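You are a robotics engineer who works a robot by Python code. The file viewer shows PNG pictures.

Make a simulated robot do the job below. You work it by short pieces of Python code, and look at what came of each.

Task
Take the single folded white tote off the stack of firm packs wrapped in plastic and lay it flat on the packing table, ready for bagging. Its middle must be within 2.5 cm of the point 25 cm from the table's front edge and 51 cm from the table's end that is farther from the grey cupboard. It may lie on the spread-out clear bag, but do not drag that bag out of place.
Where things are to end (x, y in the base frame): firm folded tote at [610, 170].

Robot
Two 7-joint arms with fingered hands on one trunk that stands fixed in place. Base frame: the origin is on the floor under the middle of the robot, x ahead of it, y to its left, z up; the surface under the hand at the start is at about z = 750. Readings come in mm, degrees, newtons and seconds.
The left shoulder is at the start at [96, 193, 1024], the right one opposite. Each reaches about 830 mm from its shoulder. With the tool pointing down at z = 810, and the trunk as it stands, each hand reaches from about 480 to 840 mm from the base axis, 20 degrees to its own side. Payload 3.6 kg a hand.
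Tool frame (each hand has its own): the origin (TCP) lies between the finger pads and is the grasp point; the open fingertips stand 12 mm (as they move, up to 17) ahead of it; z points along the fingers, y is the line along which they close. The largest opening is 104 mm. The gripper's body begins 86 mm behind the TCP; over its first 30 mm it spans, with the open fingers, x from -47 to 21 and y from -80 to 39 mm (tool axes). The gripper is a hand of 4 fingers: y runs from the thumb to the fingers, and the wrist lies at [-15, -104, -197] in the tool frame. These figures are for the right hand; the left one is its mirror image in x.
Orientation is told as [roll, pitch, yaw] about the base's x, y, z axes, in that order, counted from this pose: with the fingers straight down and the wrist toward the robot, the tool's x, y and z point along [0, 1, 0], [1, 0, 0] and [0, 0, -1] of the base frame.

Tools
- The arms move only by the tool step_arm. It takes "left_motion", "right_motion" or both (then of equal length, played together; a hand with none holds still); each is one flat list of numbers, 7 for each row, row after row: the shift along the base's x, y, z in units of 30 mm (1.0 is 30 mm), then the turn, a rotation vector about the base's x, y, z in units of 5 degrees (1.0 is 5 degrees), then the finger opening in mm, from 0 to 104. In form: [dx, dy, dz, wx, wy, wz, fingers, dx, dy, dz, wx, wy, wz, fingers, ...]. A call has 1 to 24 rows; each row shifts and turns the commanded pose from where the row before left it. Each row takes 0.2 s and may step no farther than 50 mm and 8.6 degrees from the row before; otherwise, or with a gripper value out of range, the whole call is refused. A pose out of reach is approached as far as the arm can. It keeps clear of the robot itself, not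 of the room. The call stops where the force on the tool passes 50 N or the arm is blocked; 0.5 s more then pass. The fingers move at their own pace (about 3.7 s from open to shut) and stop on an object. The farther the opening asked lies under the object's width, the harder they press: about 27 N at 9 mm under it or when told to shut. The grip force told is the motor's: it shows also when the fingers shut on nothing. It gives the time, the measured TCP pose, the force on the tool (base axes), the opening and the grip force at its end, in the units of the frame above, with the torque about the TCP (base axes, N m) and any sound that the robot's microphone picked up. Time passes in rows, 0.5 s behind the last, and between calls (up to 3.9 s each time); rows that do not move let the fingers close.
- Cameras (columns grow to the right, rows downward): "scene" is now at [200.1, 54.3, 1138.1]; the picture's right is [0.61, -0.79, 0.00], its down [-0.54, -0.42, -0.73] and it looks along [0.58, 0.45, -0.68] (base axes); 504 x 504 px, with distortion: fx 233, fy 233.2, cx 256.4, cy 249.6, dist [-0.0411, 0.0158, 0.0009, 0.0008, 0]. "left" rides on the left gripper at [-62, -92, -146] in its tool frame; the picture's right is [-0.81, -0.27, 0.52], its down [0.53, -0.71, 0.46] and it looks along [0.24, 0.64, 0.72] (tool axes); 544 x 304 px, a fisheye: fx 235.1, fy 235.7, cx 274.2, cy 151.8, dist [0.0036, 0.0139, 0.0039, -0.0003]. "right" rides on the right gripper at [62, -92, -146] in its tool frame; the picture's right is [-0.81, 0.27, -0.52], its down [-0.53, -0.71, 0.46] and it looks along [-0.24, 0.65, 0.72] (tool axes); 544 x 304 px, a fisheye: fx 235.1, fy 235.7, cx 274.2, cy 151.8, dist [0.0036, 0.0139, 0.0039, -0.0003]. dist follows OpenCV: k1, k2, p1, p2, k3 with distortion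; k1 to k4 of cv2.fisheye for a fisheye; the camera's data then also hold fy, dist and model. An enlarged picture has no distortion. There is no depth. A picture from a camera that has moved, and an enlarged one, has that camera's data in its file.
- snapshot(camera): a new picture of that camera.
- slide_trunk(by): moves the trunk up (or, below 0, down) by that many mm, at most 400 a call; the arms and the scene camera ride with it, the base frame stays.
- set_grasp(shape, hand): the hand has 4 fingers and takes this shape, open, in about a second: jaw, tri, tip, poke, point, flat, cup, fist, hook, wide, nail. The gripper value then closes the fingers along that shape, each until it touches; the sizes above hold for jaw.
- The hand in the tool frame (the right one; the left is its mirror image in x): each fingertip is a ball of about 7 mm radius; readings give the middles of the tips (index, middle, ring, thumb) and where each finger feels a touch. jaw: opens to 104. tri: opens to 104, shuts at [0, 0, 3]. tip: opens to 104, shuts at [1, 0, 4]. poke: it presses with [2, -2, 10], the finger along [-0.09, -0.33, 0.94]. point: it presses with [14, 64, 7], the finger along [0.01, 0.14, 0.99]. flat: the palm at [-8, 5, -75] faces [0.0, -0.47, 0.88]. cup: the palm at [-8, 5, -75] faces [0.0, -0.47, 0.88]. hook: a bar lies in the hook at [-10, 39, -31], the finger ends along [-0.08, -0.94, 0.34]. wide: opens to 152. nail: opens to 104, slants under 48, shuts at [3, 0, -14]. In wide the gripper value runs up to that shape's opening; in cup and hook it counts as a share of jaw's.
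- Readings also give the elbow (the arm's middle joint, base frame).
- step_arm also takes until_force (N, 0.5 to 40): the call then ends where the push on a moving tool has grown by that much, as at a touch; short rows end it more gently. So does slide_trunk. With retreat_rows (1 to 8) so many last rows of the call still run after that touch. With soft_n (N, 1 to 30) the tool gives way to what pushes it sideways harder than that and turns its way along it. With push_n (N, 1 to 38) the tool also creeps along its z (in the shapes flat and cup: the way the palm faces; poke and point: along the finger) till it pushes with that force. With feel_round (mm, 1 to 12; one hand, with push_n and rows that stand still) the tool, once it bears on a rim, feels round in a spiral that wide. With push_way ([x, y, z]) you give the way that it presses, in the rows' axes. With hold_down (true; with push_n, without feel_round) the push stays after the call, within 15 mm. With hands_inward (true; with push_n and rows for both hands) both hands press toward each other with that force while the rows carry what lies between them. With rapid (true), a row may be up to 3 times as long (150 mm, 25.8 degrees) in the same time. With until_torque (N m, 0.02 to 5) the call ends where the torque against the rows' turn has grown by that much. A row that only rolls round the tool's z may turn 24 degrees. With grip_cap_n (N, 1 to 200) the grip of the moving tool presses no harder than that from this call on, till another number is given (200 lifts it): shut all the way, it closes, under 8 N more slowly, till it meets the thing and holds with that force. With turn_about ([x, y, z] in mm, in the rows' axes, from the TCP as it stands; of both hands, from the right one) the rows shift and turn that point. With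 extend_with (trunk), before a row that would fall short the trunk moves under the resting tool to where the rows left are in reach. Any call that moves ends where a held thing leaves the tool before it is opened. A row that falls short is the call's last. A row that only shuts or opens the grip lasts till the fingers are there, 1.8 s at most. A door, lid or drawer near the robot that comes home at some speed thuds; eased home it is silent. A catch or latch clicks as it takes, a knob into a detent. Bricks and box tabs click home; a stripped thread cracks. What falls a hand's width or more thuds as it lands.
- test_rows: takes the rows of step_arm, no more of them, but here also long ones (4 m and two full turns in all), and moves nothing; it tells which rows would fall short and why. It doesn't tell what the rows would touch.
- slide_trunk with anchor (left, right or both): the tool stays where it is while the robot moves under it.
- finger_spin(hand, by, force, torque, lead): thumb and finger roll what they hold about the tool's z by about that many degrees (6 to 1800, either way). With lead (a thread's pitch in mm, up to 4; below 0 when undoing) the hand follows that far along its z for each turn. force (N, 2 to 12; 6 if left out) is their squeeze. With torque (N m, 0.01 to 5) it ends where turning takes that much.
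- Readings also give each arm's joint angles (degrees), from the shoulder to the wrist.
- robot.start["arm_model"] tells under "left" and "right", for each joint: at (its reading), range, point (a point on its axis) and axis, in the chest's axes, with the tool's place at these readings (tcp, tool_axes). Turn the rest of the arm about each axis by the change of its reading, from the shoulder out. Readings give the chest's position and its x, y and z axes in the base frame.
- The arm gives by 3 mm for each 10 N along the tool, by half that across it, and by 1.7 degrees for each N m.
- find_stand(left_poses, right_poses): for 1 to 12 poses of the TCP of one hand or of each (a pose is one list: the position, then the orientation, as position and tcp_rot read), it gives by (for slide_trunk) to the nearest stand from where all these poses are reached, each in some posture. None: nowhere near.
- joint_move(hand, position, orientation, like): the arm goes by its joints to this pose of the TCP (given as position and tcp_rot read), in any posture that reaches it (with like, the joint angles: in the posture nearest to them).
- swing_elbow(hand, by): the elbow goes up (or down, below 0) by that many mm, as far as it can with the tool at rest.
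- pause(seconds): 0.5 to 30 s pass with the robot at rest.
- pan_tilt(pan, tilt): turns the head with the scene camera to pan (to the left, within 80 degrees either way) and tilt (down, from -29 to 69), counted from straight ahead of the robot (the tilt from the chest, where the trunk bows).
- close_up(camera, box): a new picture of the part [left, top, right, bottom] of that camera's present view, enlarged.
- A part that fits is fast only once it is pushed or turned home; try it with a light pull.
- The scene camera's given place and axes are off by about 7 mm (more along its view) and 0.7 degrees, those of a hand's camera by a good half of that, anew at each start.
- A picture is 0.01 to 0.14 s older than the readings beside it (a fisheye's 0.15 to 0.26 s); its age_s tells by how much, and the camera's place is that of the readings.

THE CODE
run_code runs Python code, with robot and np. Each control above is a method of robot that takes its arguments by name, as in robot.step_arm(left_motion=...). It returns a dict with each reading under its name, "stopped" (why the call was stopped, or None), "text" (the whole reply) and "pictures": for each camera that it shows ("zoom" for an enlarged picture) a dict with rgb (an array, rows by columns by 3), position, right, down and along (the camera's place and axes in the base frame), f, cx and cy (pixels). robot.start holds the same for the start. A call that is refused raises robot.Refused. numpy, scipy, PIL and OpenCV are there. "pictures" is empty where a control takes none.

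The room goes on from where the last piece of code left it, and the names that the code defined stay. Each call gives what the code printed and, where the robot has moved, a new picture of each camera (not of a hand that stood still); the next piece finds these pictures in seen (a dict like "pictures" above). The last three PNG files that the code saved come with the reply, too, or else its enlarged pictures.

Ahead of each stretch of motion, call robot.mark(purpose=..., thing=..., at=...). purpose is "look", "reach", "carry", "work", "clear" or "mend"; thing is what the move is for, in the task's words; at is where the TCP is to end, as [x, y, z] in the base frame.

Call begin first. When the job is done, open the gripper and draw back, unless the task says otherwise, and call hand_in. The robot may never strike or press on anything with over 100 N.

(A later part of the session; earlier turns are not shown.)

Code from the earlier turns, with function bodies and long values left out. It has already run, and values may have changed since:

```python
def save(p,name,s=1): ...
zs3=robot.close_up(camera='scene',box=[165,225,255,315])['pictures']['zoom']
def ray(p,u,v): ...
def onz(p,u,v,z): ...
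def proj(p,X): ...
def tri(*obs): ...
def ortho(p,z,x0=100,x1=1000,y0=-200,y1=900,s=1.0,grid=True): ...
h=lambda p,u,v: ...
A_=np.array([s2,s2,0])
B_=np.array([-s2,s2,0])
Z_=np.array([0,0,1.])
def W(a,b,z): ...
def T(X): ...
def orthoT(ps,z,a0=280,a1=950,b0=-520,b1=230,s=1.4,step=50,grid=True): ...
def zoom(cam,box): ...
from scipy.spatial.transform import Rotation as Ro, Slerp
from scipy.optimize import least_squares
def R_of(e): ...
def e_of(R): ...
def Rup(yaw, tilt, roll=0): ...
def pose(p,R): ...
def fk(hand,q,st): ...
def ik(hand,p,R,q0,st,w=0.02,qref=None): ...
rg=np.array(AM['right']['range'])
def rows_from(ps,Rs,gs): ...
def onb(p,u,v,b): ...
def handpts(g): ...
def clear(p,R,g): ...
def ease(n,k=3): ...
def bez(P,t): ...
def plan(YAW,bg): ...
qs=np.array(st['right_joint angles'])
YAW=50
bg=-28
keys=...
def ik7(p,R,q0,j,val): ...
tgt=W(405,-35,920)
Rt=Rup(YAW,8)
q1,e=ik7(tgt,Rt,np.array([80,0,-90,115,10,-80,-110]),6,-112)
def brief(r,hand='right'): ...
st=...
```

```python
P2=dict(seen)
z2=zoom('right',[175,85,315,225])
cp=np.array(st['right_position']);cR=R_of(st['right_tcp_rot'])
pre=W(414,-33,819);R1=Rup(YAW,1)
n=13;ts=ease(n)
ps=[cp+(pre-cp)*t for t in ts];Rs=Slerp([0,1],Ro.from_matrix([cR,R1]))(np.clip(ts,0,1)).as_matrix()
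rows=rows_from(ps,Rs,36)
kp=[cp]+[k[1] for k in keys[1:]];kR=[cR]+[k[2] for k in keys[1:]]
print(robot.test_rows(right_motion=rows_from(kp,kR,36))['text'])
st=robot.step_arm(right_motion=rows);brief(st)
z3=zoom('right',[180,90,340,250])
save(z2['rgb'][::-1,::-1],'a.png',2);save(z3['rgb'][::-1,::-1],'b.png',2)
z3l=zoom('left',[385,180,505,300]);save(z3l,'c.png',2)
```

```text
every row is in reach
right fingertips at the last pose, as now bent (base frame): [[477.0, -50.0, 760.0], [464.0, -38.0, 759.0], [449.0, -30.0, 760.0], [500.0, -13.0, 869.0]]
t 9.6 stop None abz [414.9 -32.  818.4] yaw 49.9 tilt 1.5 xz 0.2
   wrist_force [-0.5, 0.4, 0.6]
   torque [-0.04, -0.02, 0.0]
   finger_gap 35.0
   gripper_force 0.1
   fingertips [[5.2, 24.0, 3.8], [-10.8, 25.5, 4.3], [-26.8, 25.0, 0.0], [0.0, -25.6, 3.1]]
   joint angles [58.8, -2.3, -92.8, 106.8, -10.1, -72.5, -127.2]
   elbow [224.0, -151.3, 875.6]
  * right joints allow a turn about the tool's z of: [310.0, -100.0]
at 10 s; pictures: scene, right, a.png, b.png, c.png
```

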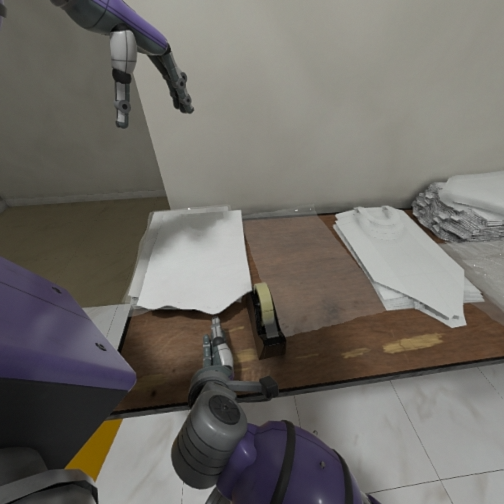

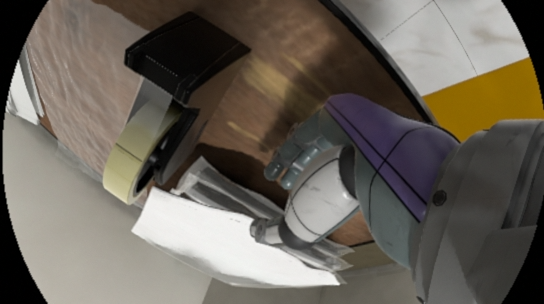

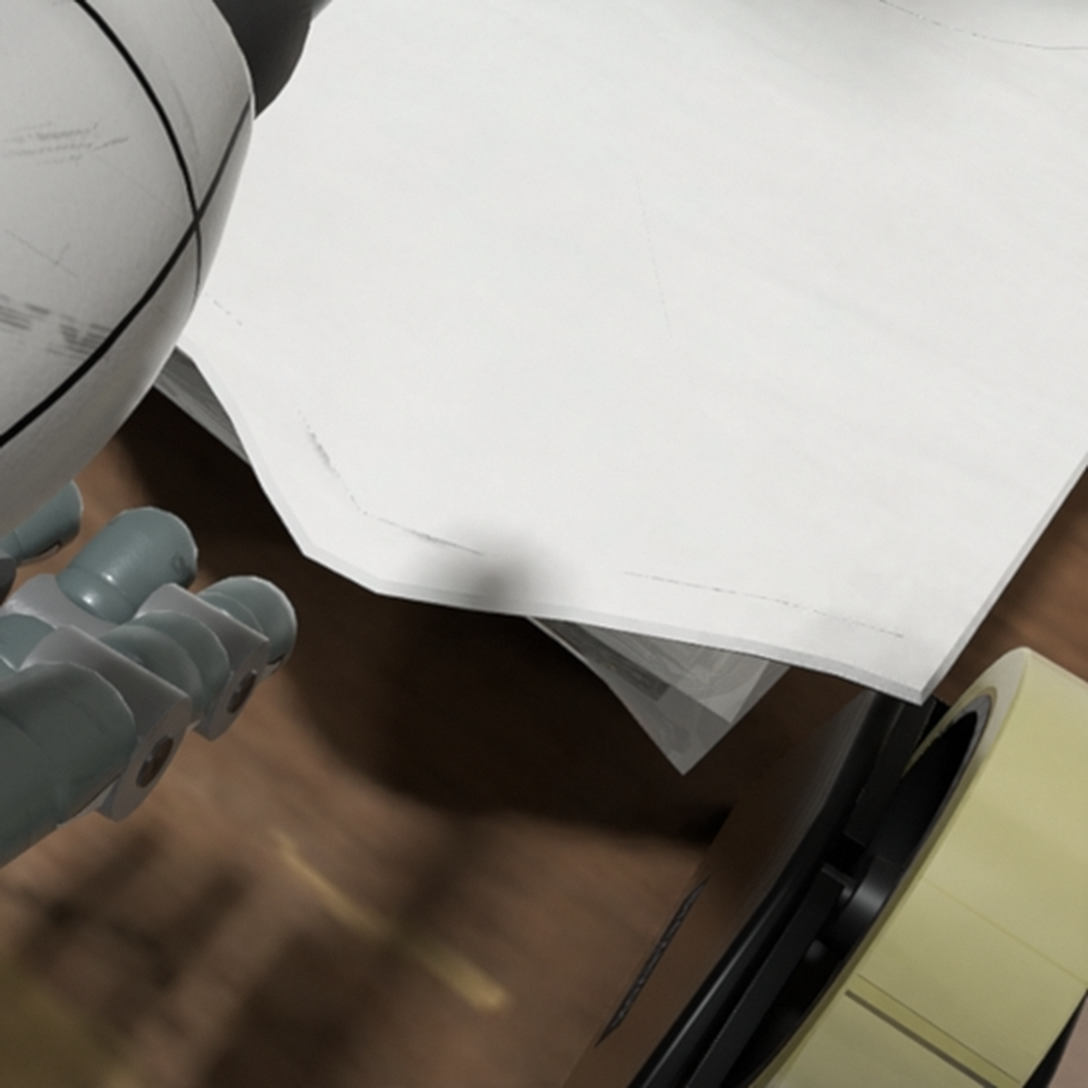

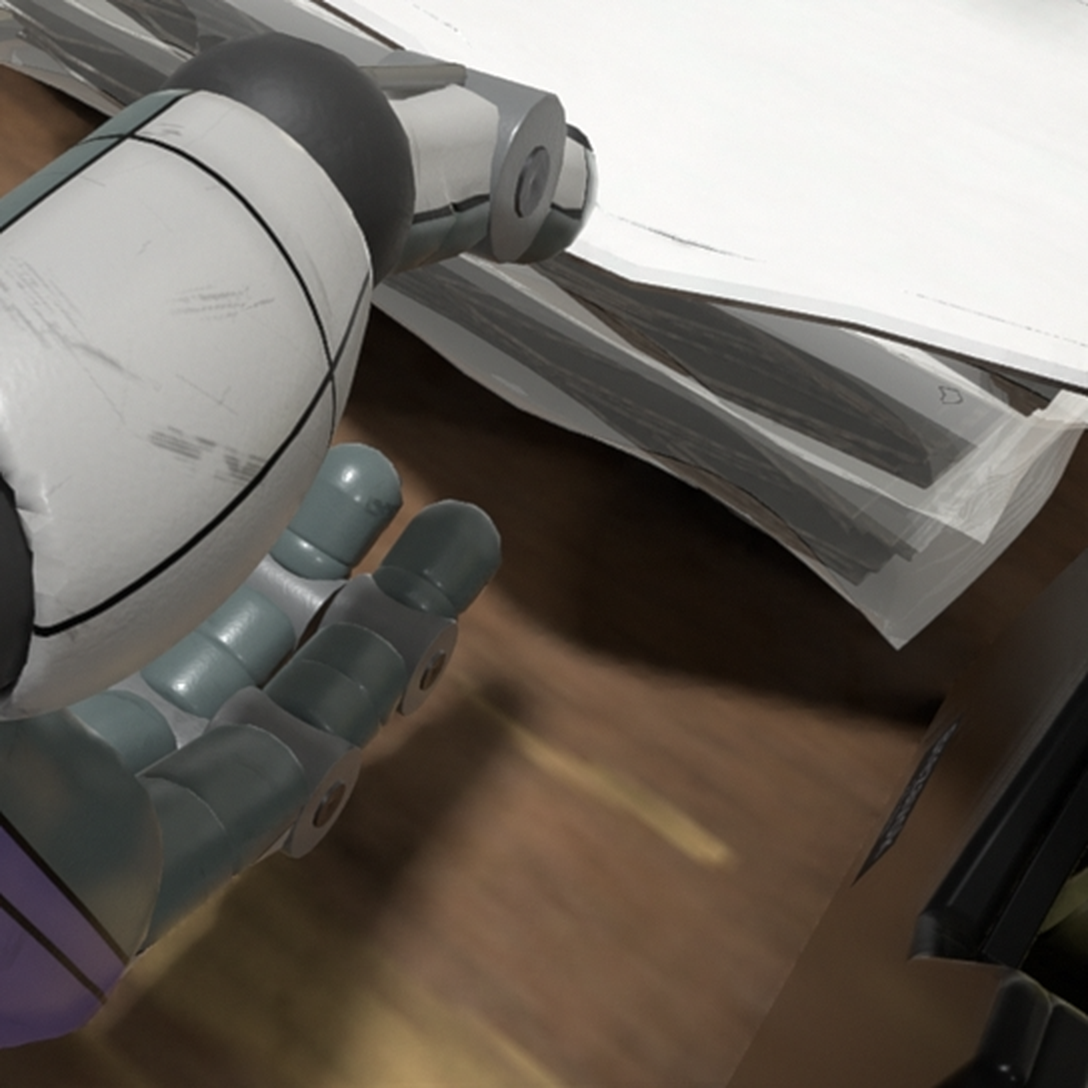

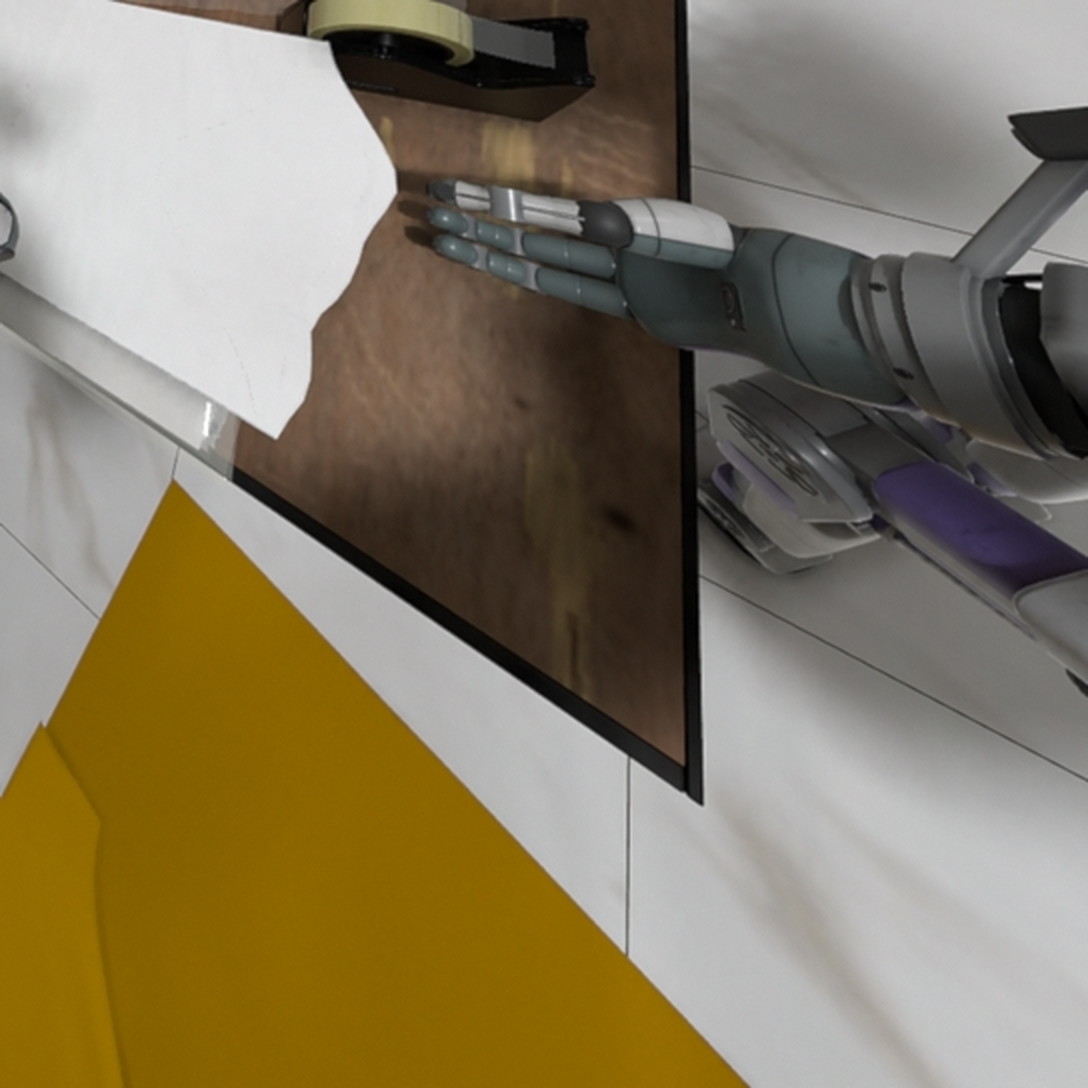

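```python
hf=lambda p,u,v:(p,(1087-u-0.5)/2,(1087-v-0.5)/2)
def tt(*o): X,e=tri(*o); return T(X),e
print('tip2',tt(hf(z2,381,594),hf(z3,630,279)),tt(hf(z2,381,594),hf(z3,630,279),h(z3l,396,170),h(zs3,389,650)))
print('tip1',tt(hf(z2,303,553),hf(z3,566,251)),tt(hf(z2,303,553),hf(z3,566,251),h(z3l,397,191),h(zs3,299,673)))
print('FR',tt(hf(z2,921,703),h(z3l,329,42),h(zs3,865,371)))
print('flap',tt(hf(z2,683,774),hf(z3,898,650)),tt(hf(z2,729,725),hf(z3,985,541)))
print('thumb tip px in left', proj(z3l,np.array(st['right_position'])+R_of(st['right_tcp_rot'])@np.array(st['right_fingertips'][3]))*2)
for i in range(4): print('tip px in right', 1087-proj(z3,np.array(st['right_position'])+R_of(st['right_tcp_rot'])@np.array(st['right_fingertips'][i]))*2)
z4=zoom('right',[120,150,240,270]);save(z4['rgb'][::-1,::-1],'a.png',2)
```

```text
tip2 (array([447.5, -38.5, 829.8]), [0.4, 0.4]) (array([447. , -37.5, 827.1]), [2.3, 2.6, 2.3, 4.7])
tip1 (array([446.2, -26. , 828.6]), [2.0, 2.0]) (array([445.4, -24.5, 826.1]), [2.0, 4.3, 2.3, 4.8])
FR (array([ 495. , -115.1,  828.6]), [4.0, 2.0, 3.7])
flap (array([517.1, -88.6, 759.7]), [0.3, 0.3]) (array([501.3, -91.9, 796.5]), [0.2, 0.2])
thumb tip px in left [[459.35863262 190.75708064]]
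tip px in right [[428.7284559  552.17513154]]
tip px in right [[336.21215488 501.11910397]]
tip px in right [[230.27199491 452.64632001]]
tip px in right [[505.23914199 202.74841039]]
at 10 s; pictures: a.png
```

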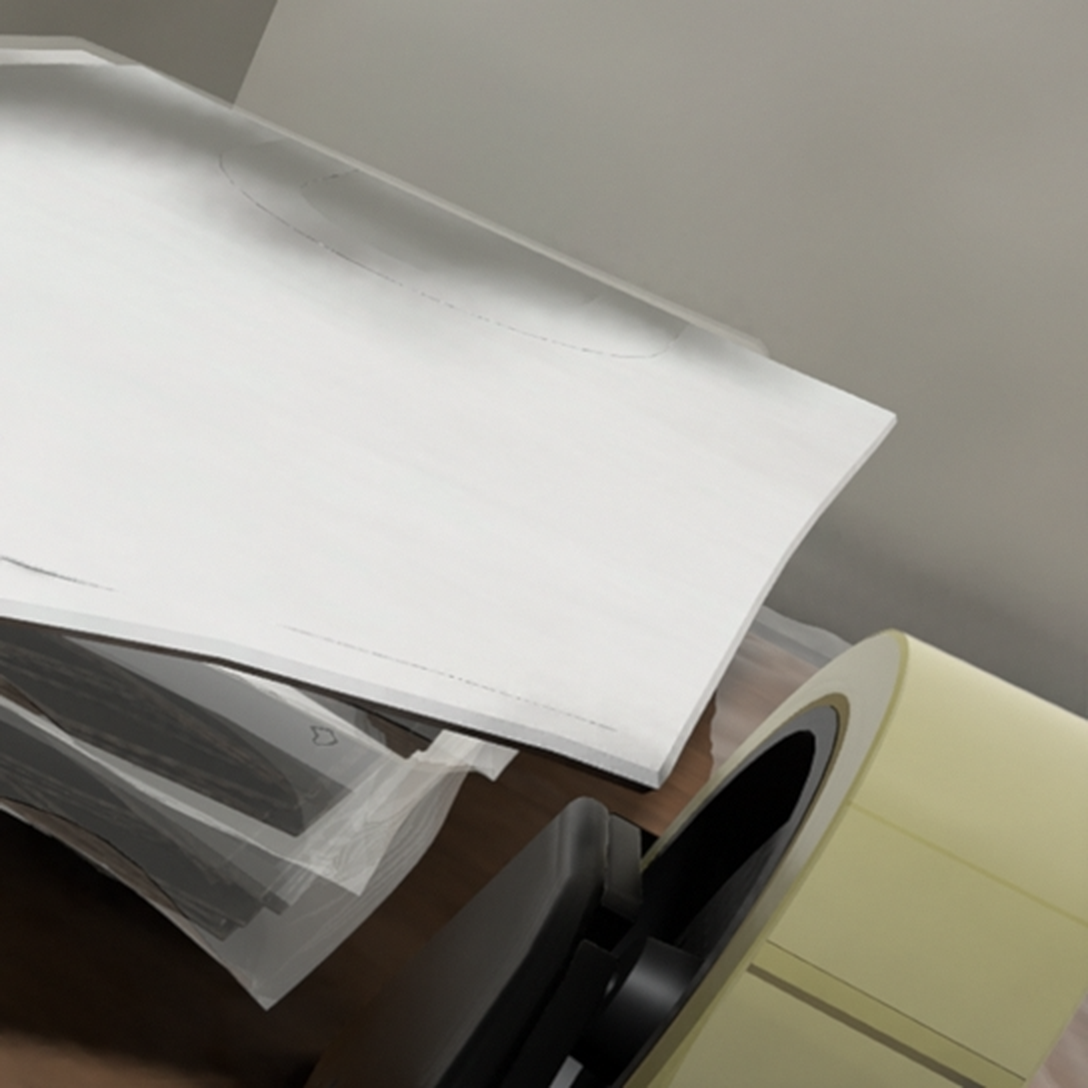

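```python
cp=pre.copy();cR=R1.copy()   # commanded pose
def seg(p1,R1_,n,k=2):
    ts=np.clip(ease(n,k),0,1)
    return [cp+(p1-cp)*t for t in ts],list(Slerp([0,1],Ro.from_matrix([cR,R1_]))(ts).as_matrix())
G=W(473,-29,824.5);RG=Rup(YAW,0)
ts=np.clip(ease(7,2),0,1)
ps=[bez([cp,W(428,-32,826),G],t) for t in ts];Rs=list(Slerp([0,1],Ro.from_matrix([cR,RG]))(ts).as_matrix())
robot.mark(purpose='reach',thing='folded white tote',at=[float(v) for v in G])
st=robot.step_arm(right_motion=rows_from(ps,Rs,36),until_force=4);brief(st)
cp=G.copy();cR=RG.copy()
if st['stopped'] is None:
    st=robot.step_arm(right_motion=[0,0,0,0,0,0,0]*3);brief(st)
z5=zoom('right',[180,100,340,260]);save(z5['rgb'][::-1,::-1],'a.png',2)
```

```text
t 12.6 stop None abz [472.3 -29.1 824.6] yaw 49.9 tilt 0.3 xz -0.1
   wrist_force [0.4, 0.2, -0.5]
   torque [0.0, -0.01, 0.03]
   finger_gap 35.0
   gripper_force 0.2
   fingertips [[5.2, 24.0, 3.8], [-10.8, 25.5, 4.3], [-26.8, 25.0, 0.0], [0.0, -25.6, 3.1]]
   joint angles [62.3, -9.2, -89.5, 95.1, -6.2, -66.7, -128.2]
   elbow [237.5, -110.6, 891.9]
  * right joints allow a turn about the tool's z of: [200.0, -70.0]
t 14.7 stop None abz [472.2 -29.4 825.1] yaw 50.1 tilt 0.3 xz 0.1
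   wrist_force [0.3, 0.1, 1.1]
   torque [-0.07, -0.09, -0.04]
   finger_gap 0.0
   gripper_force 26.7
   fingertips [[6.0, 1.8, 4.0], [-9.9, 2.7, 2.0], [-28.3, 2.9, 1.2], [-0.1, -10.3, 3.4]]
   joint angles [62.4, -9.3, -89.6, 95.2, -6.4, -66.9, -128.2]
   elbow [237.5, -110.6, 891.9]
  * right_mean force: [0.03, -0.09, 0.2]
  * right_touch: [[6.2, -2.5, 3.8], [-10.1, -1.8, 2.5], [-28.9, -2.1, 1.4], [0.4, -4.0, 3.3]]
  * right joints allow a turn about the tool's z of: [200.0, -70.0]
at 15 s; pictures: scene, right, a.png
```

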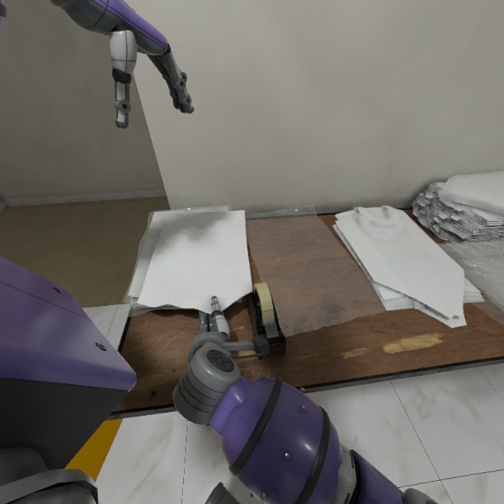

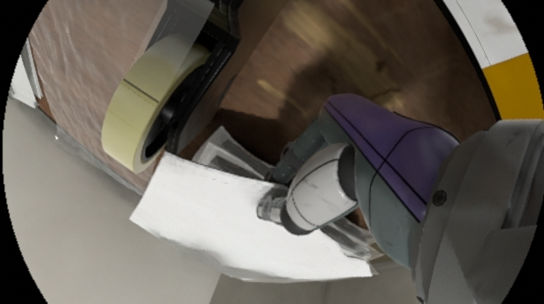

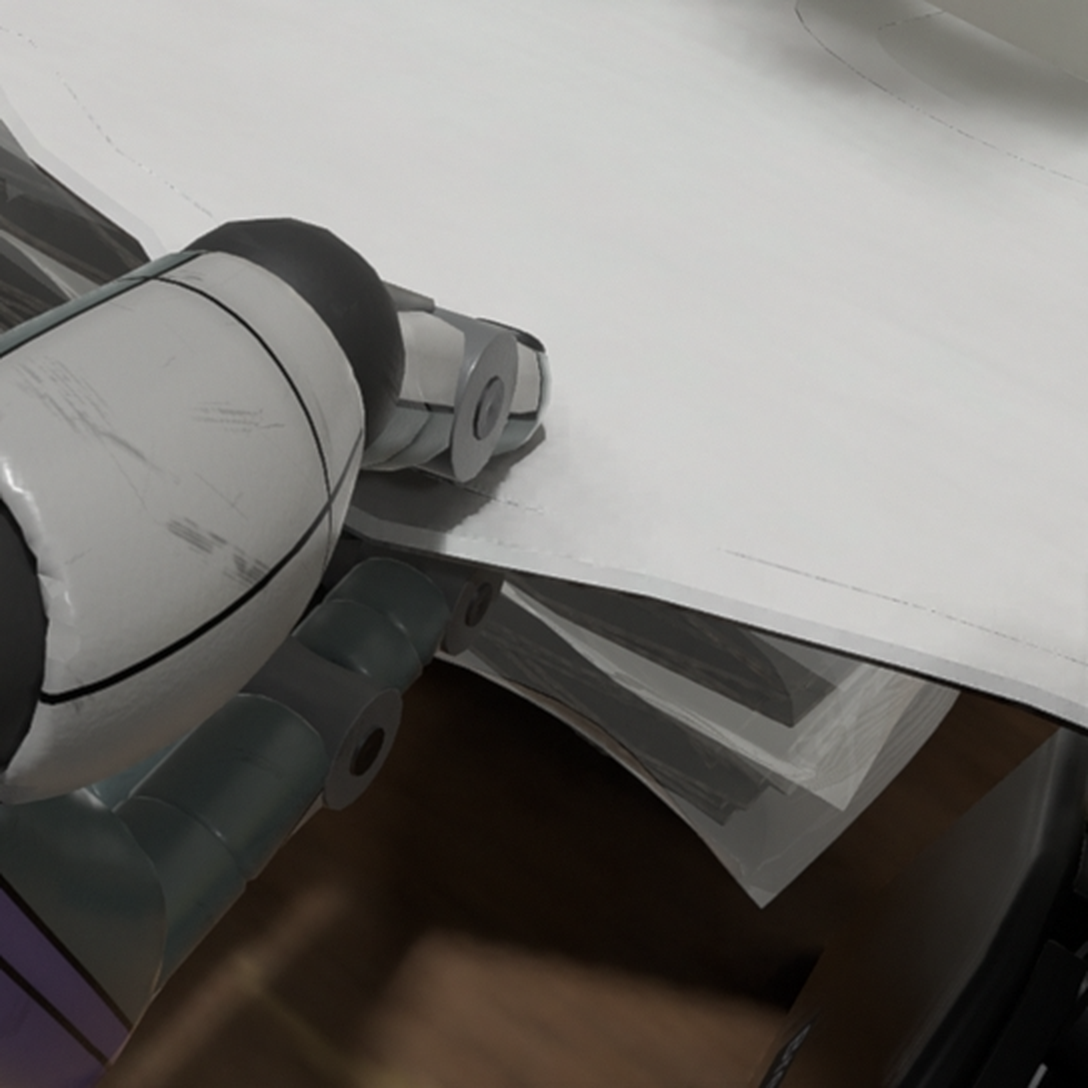

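```python
robot.mark(purpose='carry',thing='folded white tote',at=[float(v) for v in W(374,-356,790)])
p1=W(473,-23,870);Rn=Rup(YAW+0.5,-2)
ps,Rs=seg(p1,Rn,5,1)
st=robot.step_arm(right_motion=rows_from(ps,Rs,0));brief(st);cp=p1;cR=Rn
zs=zoom('scene',[115,180,275,340]);zl=zoom('left',[255,130,455,304]);zr=zoom('right',[120,110,390,304])
save(zs,'a.png',2);save(zl,'b.png',2);save(zr['rgb'][::-1,::-1],'c.png',2)
```

```text
t 16.1 stop None abz [472.5 -24.  868.7] yaw 50.2 tilt -2.0 xz -0.2
   wrist_force [-0.5, 0.1, -0.6]
   torque [-0.05, 0.04, 0.03]
   finger_gap 0.0
   gripper_force 26.9
   fingertips [[5.8, 4.3, 2.8], [-11.4, 3.8, 2.5], [-27.8, 0.6, -0.5], [0.8, -9.6, 2.1]]
   joint angles [64.3, -10.7, -88.2, 100.2, -5.3, -71.4, -129.3]
   elbow [245.0, -107.5, 899.9]
  * right_touch: [[5.9, 0.0, 4.8], [-9.6, -1.7, 2.1], [-26.6, -4.5, -0.2], [0.0, -5.4, 2.6]]
  * right joints allow a turn about the tool's z of: [240.0, -80.0]
at 16 s; pictures: scene, right, a.png, b.png, c.png
```

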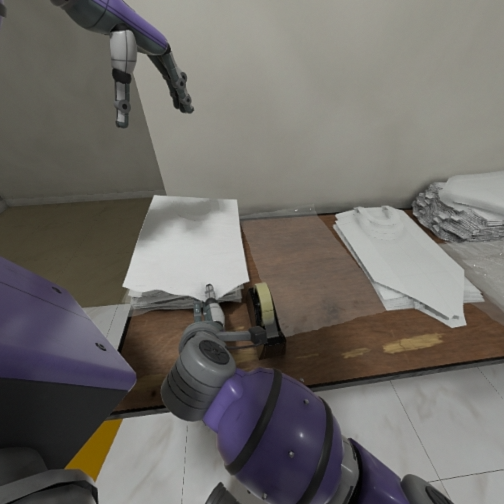

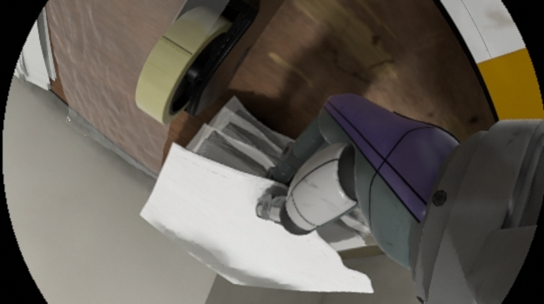

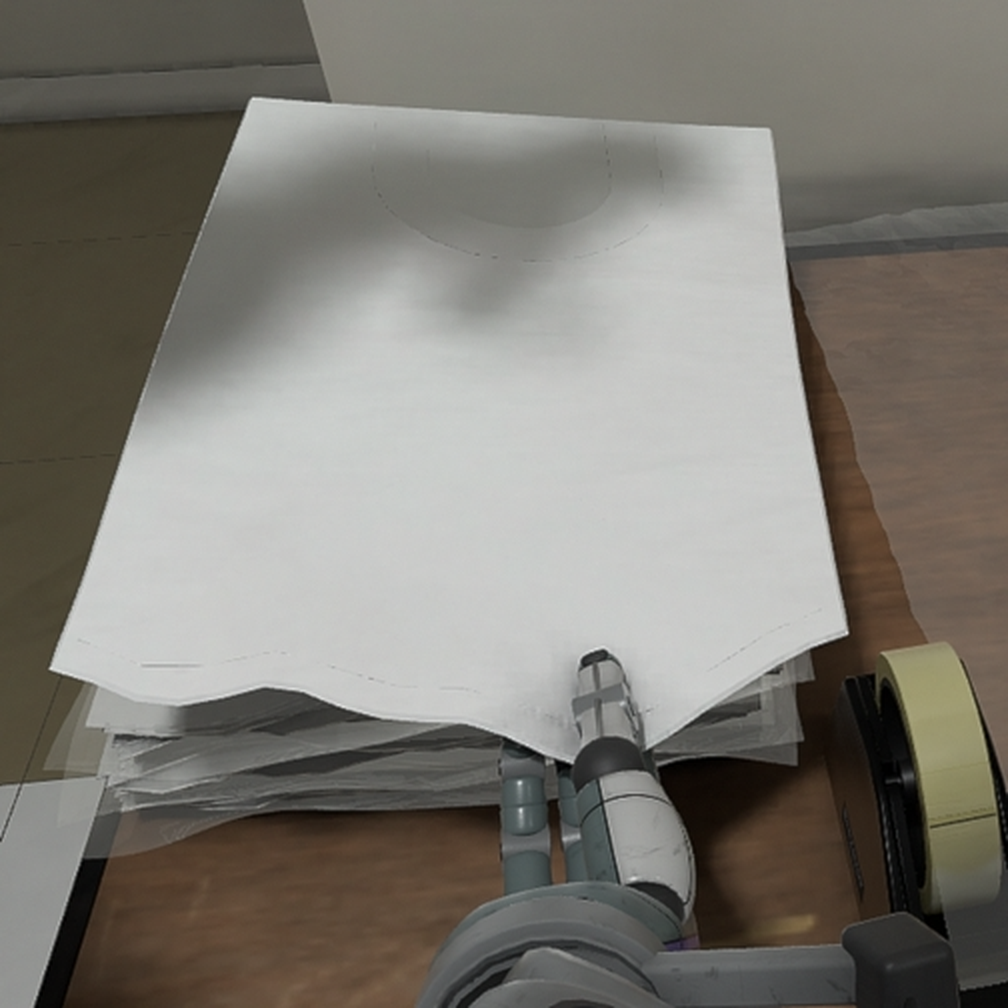

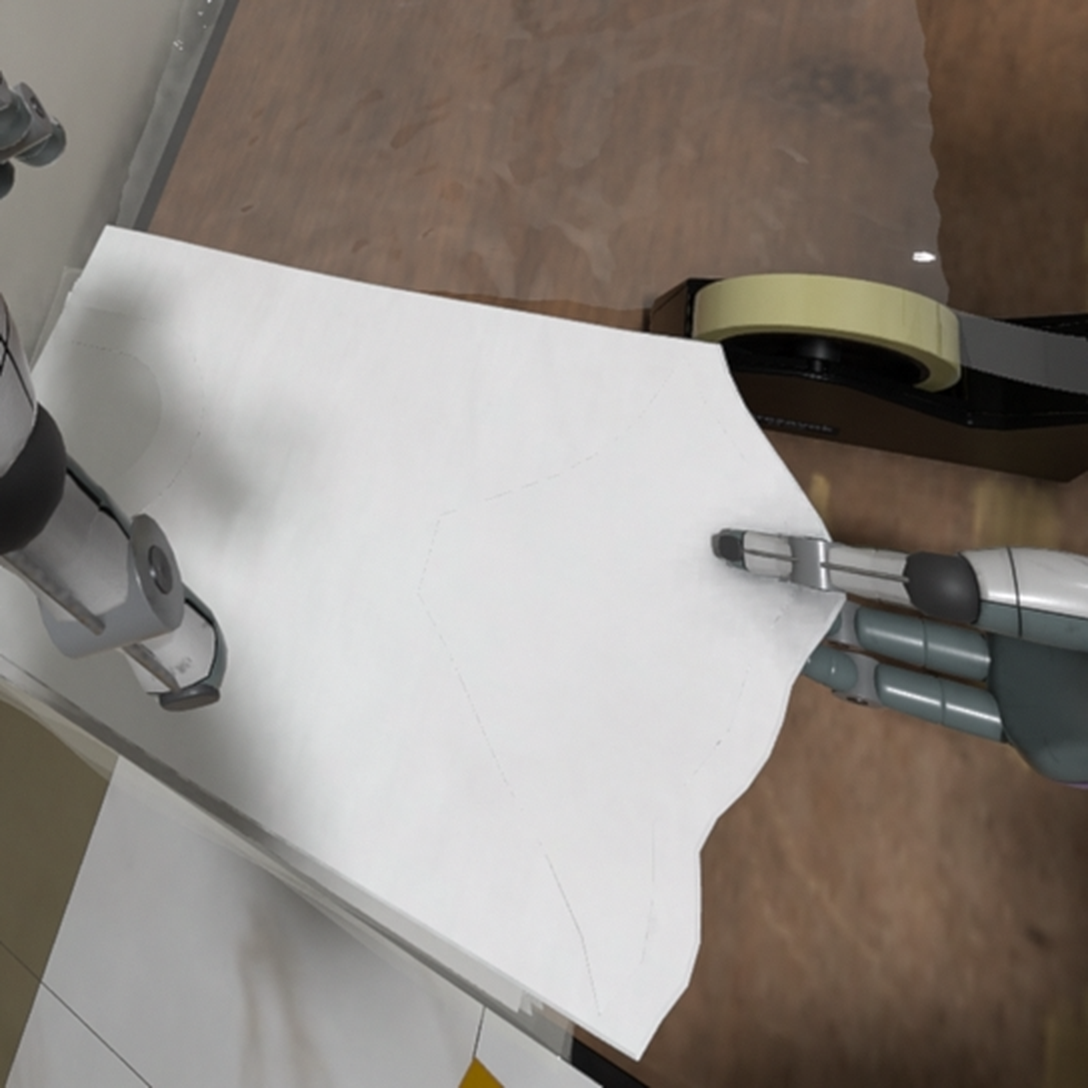

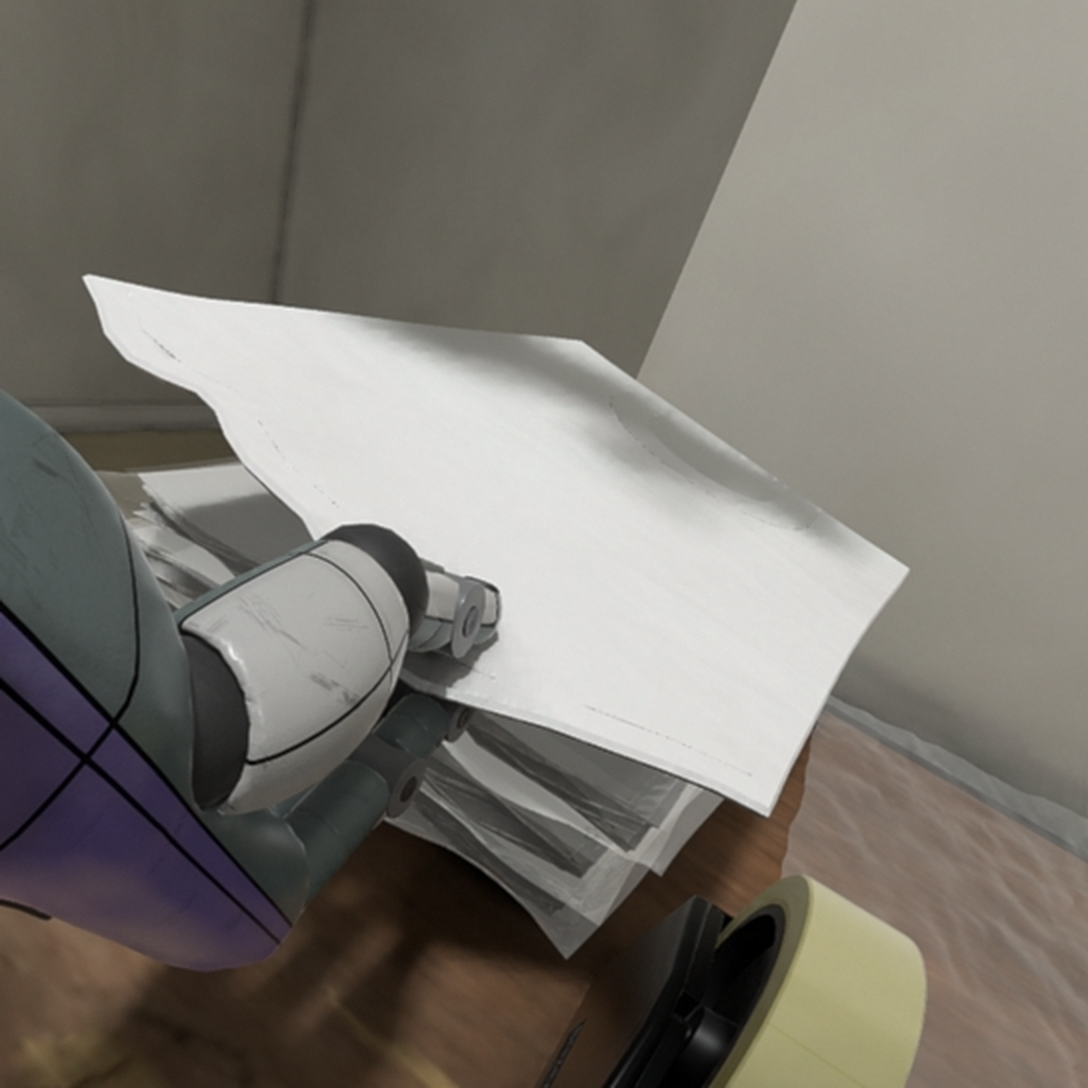

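```python
obs={'FL':[h(zs,50,668),h(zl,640,1059),hf(zr,83,276)],'FR':[h(zs,848,634),h(zl,721,345),hf(zr,770,816)],'BR':[h(zs,770,128),h(zl,106,226),hf(zr,908,569)],'BL':[h(zs,251,97),hf(zr,582,341)]}
for k,o in obs.items(): print(k,tt(*o))
MOD={'FL':(486,146.5),'FR':(494.5,-116.5),'BR':(850,-117),'BL':(850,146.5),'t1':(445.5,-24.5),'t2':(447.3,-38)}
MOD={k:np.array([v[0]-648,v[1]-15,0.]) for k,v in MOD.items()}
RT=np.stack([A_,B_,Z_],1)
def fit(obs,x0):
    def f(x):
        R=Ro.from_euler('xyz',x[3:],degrees=True).as_matrix();r=[]
        for k,os in obs.items():
            X=RT@(R@MOD[k]+x[:3])
            for p,u,v in os:
                o,d=ray(p,u,v);e=X-o;r+=list(e-d*(e@d))
        return np.array(r)
    s=least_squares(f,x0);x=s.x;R=Ro.from_euler('xyz',x[3:],degrees=True).as_matrix()
    print('centre/rpy',x.round(1),'rms',np.sqrt((s.fun**2).mean()*3).round(1),{k:(R@v+x[:3]).round(0).tolist() for k,v in MOD.items()})
    return x
x=fit(obs,[648,20,860,0,0,0])
```

```text
FL (array([481.3, 146.9, 901.6]), [3.7, 1.5, 2.8])
FR (array([ 494.5, -107.6,  864.2]), [5.4, 3.3, 4.4])
BR (array([ 836.1, -101.8,  868.6]), [4.9, 4.3, 3.4])
BL (array([823.4, 144.6, 909.3]), [1.6, 1.6])
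centre/rpy [645.3  22.6 882.1   8.7  -0.    0.9] rms 5.4 {'FL': [481.0, 150.0, 902.0], 'FR': [494.0, -110.0, 862.0], 'BR': [849.0, -105.0, 862.0], 'BL': [845.0, 156.0, 902.0], 't1': [443.0, -20.0, 876.0], 't2': [445.0, -33.0, 874.0]}
at 16 s; pictures: none, as the robot has not moved
```

```python
def tote_M(x): return RT@Ro.from_euler('xyz',x[3:],degrees=True).as_matrix(),RT@np.array(x[:3],float)
def tcp_for(xnow,xdes):
    Ra,ta=tote_M(xnow);Rb,tb=tote_M(xdes);D=Rb@Ra.T
    return D@(cp-ta)+tb,D@cR
xdes=np.array([552,-311,897,0,1,1.3])
p1,Rn=tcp_for(x,xdes);print(T(p1))
n=18;ts=np.clip(ease(n,3),0,1)
ps=[bez([cp,W(455,-20,975),W(385,-200,950),p1],t) for t in ts]
Rs=list(Slerp([0,1],Ro.from_matrix([cR,Rn]))(np.clip(ts*2.5,0,1)).as_matrix())
Ra,ta=tote_M(x)
loc={k:cR.T@(Ra@v+ta-cp) for k,v in MOD.items()}
mins=[]
for p,R in zip(ps,Rs):
    c=clear(p,R,4);mins.append(min(c['disp'],c['roll']));print(T(p),c['disp'],c['roll'],'FR',T(p+R@loc['FR']),'FL',T(p+R@loc['FL']))
rows=rows_from(ps,Rs,0)
tr_=robot.test_rows(right_motion=rows)['text'];print(tr_)
if tr_.startswith('every') and min(mins)>15:
    robot.mark(purpose='carry',thing='folded white tote',at=[float(p1[0]),float(p1[1]),792.])
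    st=robot.step_arm(right_motion=rows);brief(st);cp=p1;cR=Rn
    zs=zoom('scene',[240,180,450,390]);zl=zoom('left',[290,45,490,215]);zr=zoom('right',[120,110,390,304])
    save(zs,'a.png',2);save(zl,'b.png',2);save(zr['rgb'][::-1,::-1],'c.png',2)
```

```text
[ 380.  -359.1  894.7]
[473. -23. 870.] 51 70 FR [ 493.9 -109.8  862. ] FL [481.3 150.  901.9]
[472.1 -23.  875.1] 51 70 FR [ 493.  -109.9  867.7] FL [480.3 150.2 905.9]
[469.9 -23.9 884.8] 53 70 FR [ 490.9 -110.8  878.4] FL [478.1 149.7 913.4]
[466.2 -27.4 897.7] 55 67 FR [ 487.2 -114.4  893. ] FL [474.2 146.7 922.9]
[460.2 -35.8 912.1] 56 58 FR [ 481.4 -122.9  909.5] FL [468.1 138.9 932.9]
[453.4 -48.2 923.5] 56 47 FR [ 474.7 -135.3  923.1] FL [461.  127.  939.9]
[445.9 -64.2 932.1] 56 37 FR [ 467.3 -151.2  933.8] FL [453.4 111.3 943.9]
[438.  -83.5 938. ] 59 30 FR [ 459.5 -170.4  941.9] FL [445.2  92.3 945.3]
[ 429.8 -105.6  941.4] 59 31 FR [ 451.4 -192.5  946.4] FL [436.9  70.3 946.5]
[ 421.6 -130.3  942.5] 57 35 FR [ 443.2 -217.1  947.4] FL [428.7  45.6 947.6]
[ 413.6 -157.1  941.4] 56 40 FR [ 435.2 -243.9  946.4] FL [420.7  18.8 946.5]
[ 405.9 -185.7  938.4] 53 42 FR [ 427.5 -272.6  943.4] FL [413.1  -9.8 943.5]
[ 398.9 -215.8  933.6] 50 51 FR [ 420.5 -302.6  938.6] FL [406.  -39.9 938.7]
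[ 392.6 -246.9  927.2] 59 71 FR [ 414.2 -333.8  932.2] FL [399.7 -71.  932.3]
[ 387.4 -278.7  919.4] 78 98 FR [ 408.9 -365.6  924.3] FL [ 394.5 -102.9  924.5]
[ 383.3 -310.9  910.3] 104 127 FR [ 404.9 -397.8  915.3] FL [ 390.4 -135.1  915.4]
[ 381.2 -335.1  902.8] 126 150 FR [ 402.8 -422.   907.7] FL [ 388.3 -159.2  907.9]
[ 380.3 -351.1  897.4] 140 165 FR [ 401.9 -438.   902.4] FL [ 387.4 -175.2  902.6]
[ 380.  -359.1  894.7] 148 173 FR [ 401.5 -445.9  899.7] FL [ 387.1 -183.2  899.8]
every row is in reach
right fingertips at the last pose, as now bent (base frame): [[530.0, 14.0, 892.0], [516.0, 23.0, 890.0], [502.0, 32.0, 891.0], [523.0, 17.0, 904.0]]
t 20.0 stop None abz [ 379.9 -359.1  894.7] yaw 51.1 tilt -0.2 xz 8.7
   wrist_force [-0.2, -0.4, 0.1]
   torque [-0.03, -0.01, 0.0]
   finger_gap 0.0
   gripper_force 26.7
   fingertips [[5.8, 4.3, 2.8], [-11.4, 3.8, 2.5], [-27.8, 0.6, -0.5], [-0.7, -8.3, 2.2]]
   joint angles [82.9, 44.3, -78.7, 121.4, 26.5, -45.9, -147.1]
   elbow [274.2, -392.1, 1009.7]
  * right_touch: [[5.5, -0.1, 3.1], [-10.8, -1.8, 2.4], [-25.8, -3.7, 0.2], [-1.0, -4.7, 0.7]]
  * right joints allow a turn about the tool's z of: [40.0, -130.0]
at 20 s; pictures: scene, right, a.png, b.png, c.png
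```

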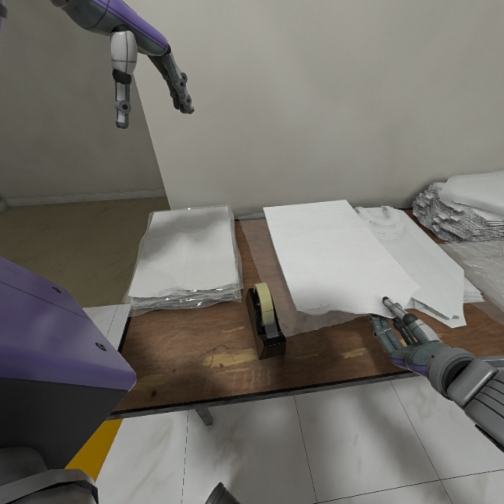

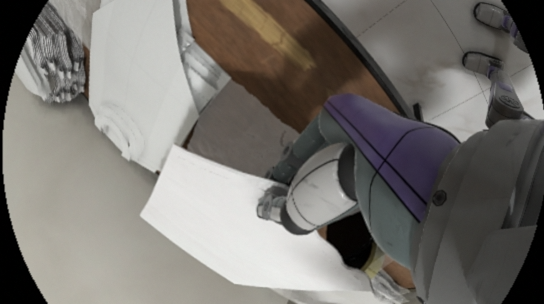

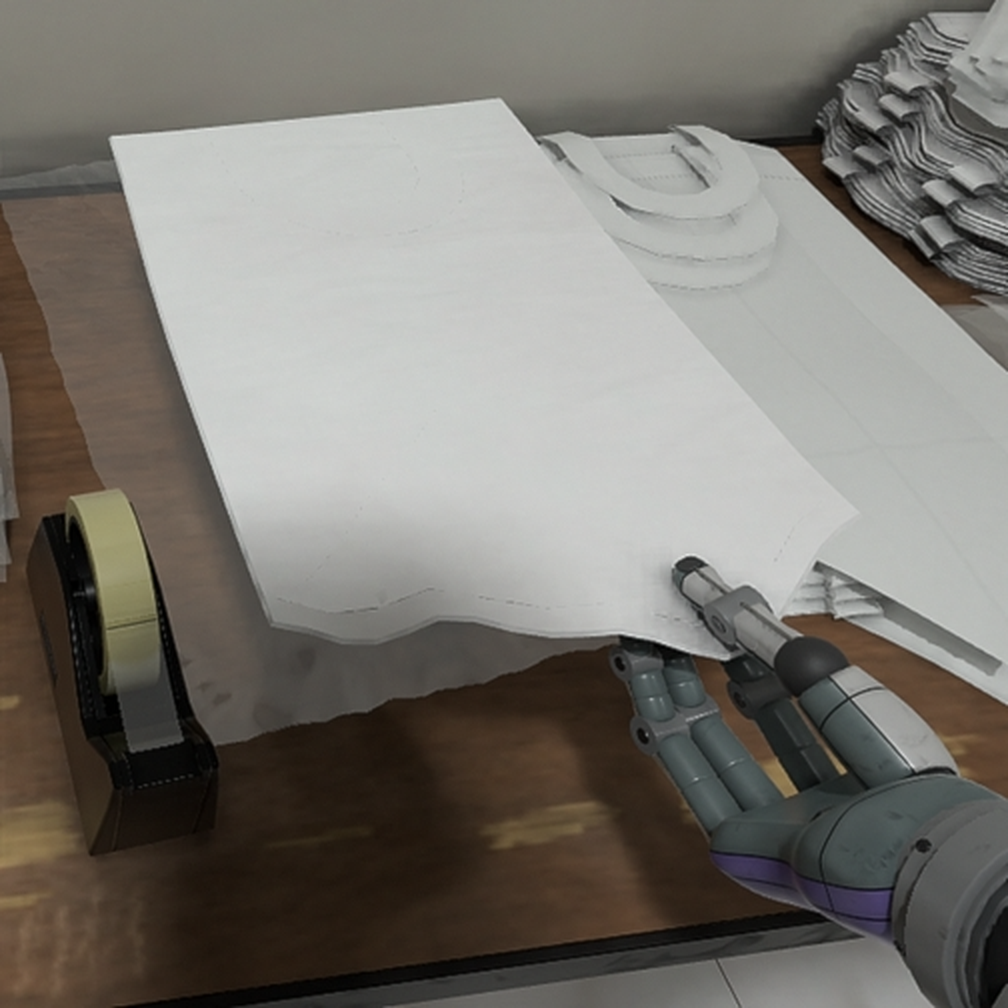

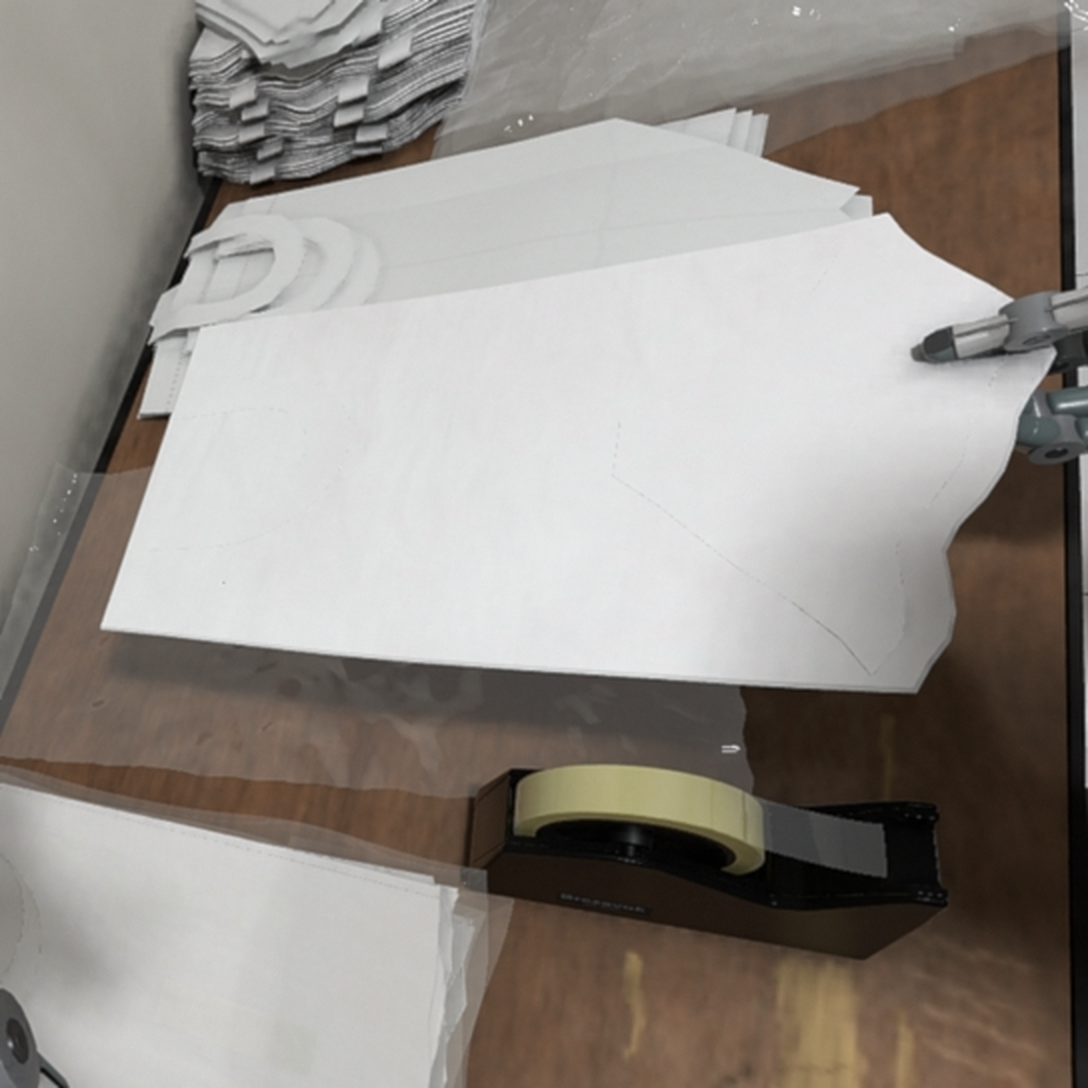

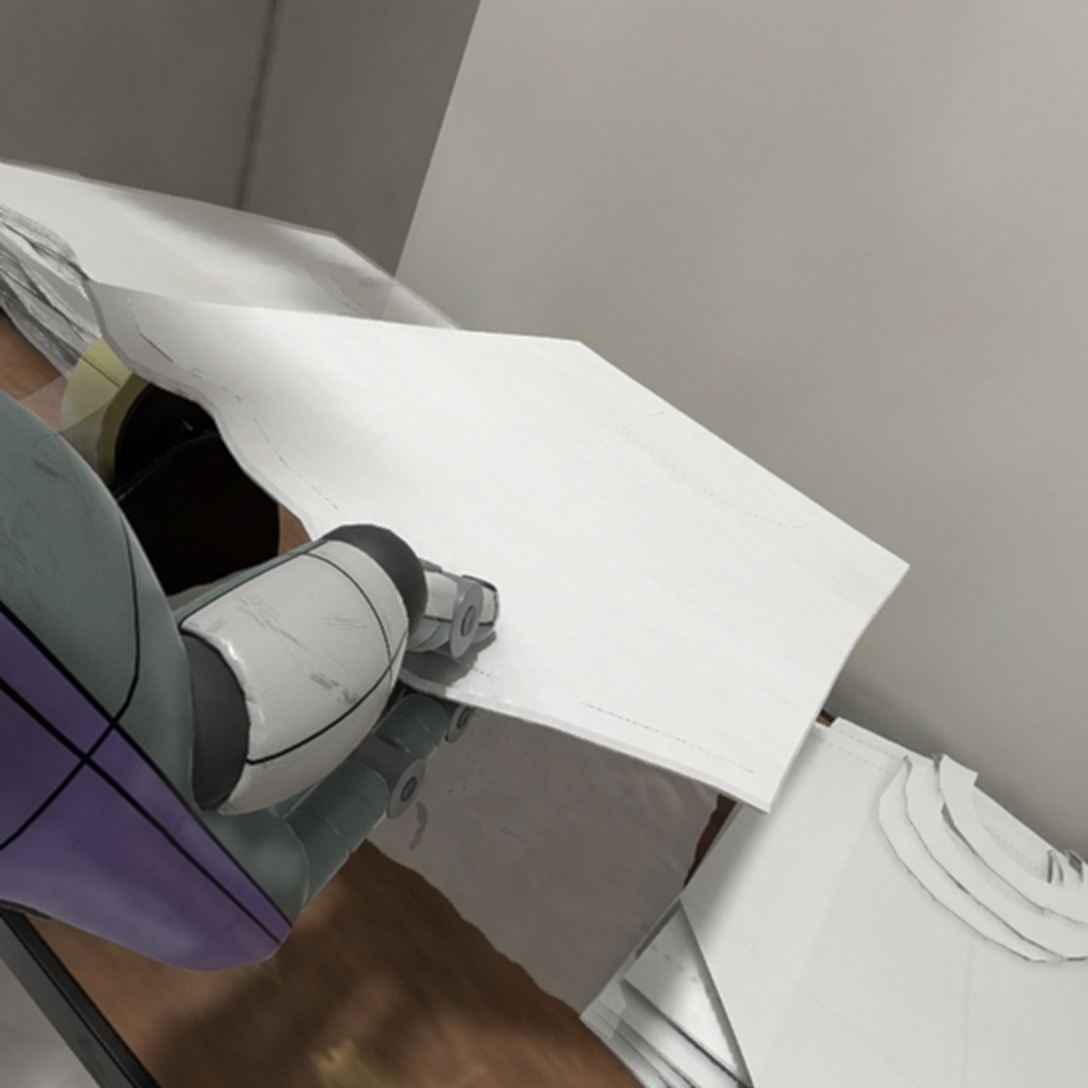

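```python
obs={'FL':[h(zs,271,626),h(zl,916,693),hf(zr,84,280)],'FR':[h(zs,860,514),h(zl,889,213),hf(zr,769,812)],'BR':[h(zs,500,98),h(zl,200,326),hf(zr,909,565)],'BL':[h(zs,109,137),h(zl,101,629),hf(zr,580,342)]}
for k,o in obs.items(): print(k,tt(*o))
x=fit(obs,xdes)
print('scene+left only');fit({k:o[:2] for k,o in obs.items()},xdes)
print('pile front-left corner',T(onz(*hf(zr,581,1017),752)),T(onz(*hf(zr,581,1017),758)))
print('pile edge',T(onz(*hf(zr,685,885),755)),T(onz(*hf(zr,735,803),755)))
print('disp front right top',tt(h(zs,218,765),h(zl,937,805)),'front left top',tt(h(zs,113,790),h(zl,947,903)),'front left base',tt(h(zs,90,855),h(zl,865,959)))
print('disp front right base',T(onz(*h(zs,215,828),750)),T(onz(*h(zs,90,855),750)),T(onz(*h(zl,865,959),750)))
tp=np.array(st['right_position']);tR=R_of(st['right_tcp_rot'])
def intool(o,xp):
    O,d=ray(*o);O=tR.T@(O-tp);d=tR.T@d;return (O+d*(xp-O[0])/d[0]).round(1)
print('index PIP',intool(hf(zr,407,790),20),'DIP',intool(hf(zr,461,720),16))
print('ring PIP',intool(h(zs,642,735),-40),'DIP',intool(h(zs,619,663),-36), tR.T@(tri(h(zs,642,735),h(zl,1057,453))[0]-tp))
```

```text
FL (array([ 386.7, -184.3,  896.8]), [6.5, 3.9, 5.9])
FR (array([ 403.1, -442.5,  902. ]), [5.5, 4.0, 5.7])
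BR (array([ 749.1, -433.6,  899.1]), [6.9, 4.4, 6.0])
BL (array([ 743.3, -175.8,  893.5]), [5.9, 4.5, 7.0])
centre/rpy [ 550.8 -310.2  896.7   -1.     1.     1.3] rms 6.4 {'FL': [386.0, -183.0, 897.0], 'FR': [400.0, -445.0, 902.0], 'BR': [756.0, -437.0, 896.0], 'BL': [750.0, -174.0, 891.0], 't1': [349.0, -354.0, 901.0], 't2': [351.0, -368.0, 901.0]}
scene+left only
centre/rpy [ 5.529e+02 -3.157e+02  8.858e+02 -1.400e+00  6.000e-01  1.600e+00] rms 1.3 {'FL': [387.0, -189.0, 884.0], 'FR': [403.0, -451.0, 891.0], 'BR': [758.0, -442.0, 887.0], 'BL': [751.0, -179.0, 881.0], 't1': [352.0, -361.0, 889.0], 't2': [354.0, -374.0, 889.0]}
pile front-left corner [ 450.9 -463.5  752. ] [ 445.7 -462.4  758. ]
pile edge [ 568.2 -465.6  755. ] [ 671.2 -460.8  755. ]
disp front right top (array([ 364.3, -168.4,  817.8]), [0.2, 0.2]) front left top (array([ 360.2, -124. ,  817.5]), [1.1, 1.1]) front left base (array([ 366.6, -115. ,  736.9]), [0.2, 0.2])
disp front right base [ 366.  -173.5  750. ] [ 361.4 -114.   750. ] [ 369.2 -111.7  750. ]
index PIP [ 20.    5.1 -43.5] DIP [ 16.    2.8 -15.6]
ring PIP [-40.   30.4 -40.4] DIP [-36.   20.2 -15.1] [-35.81748481  41.65552446 -36.84284277]
at 20 s; pictures: none, as the robot has not moved
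```

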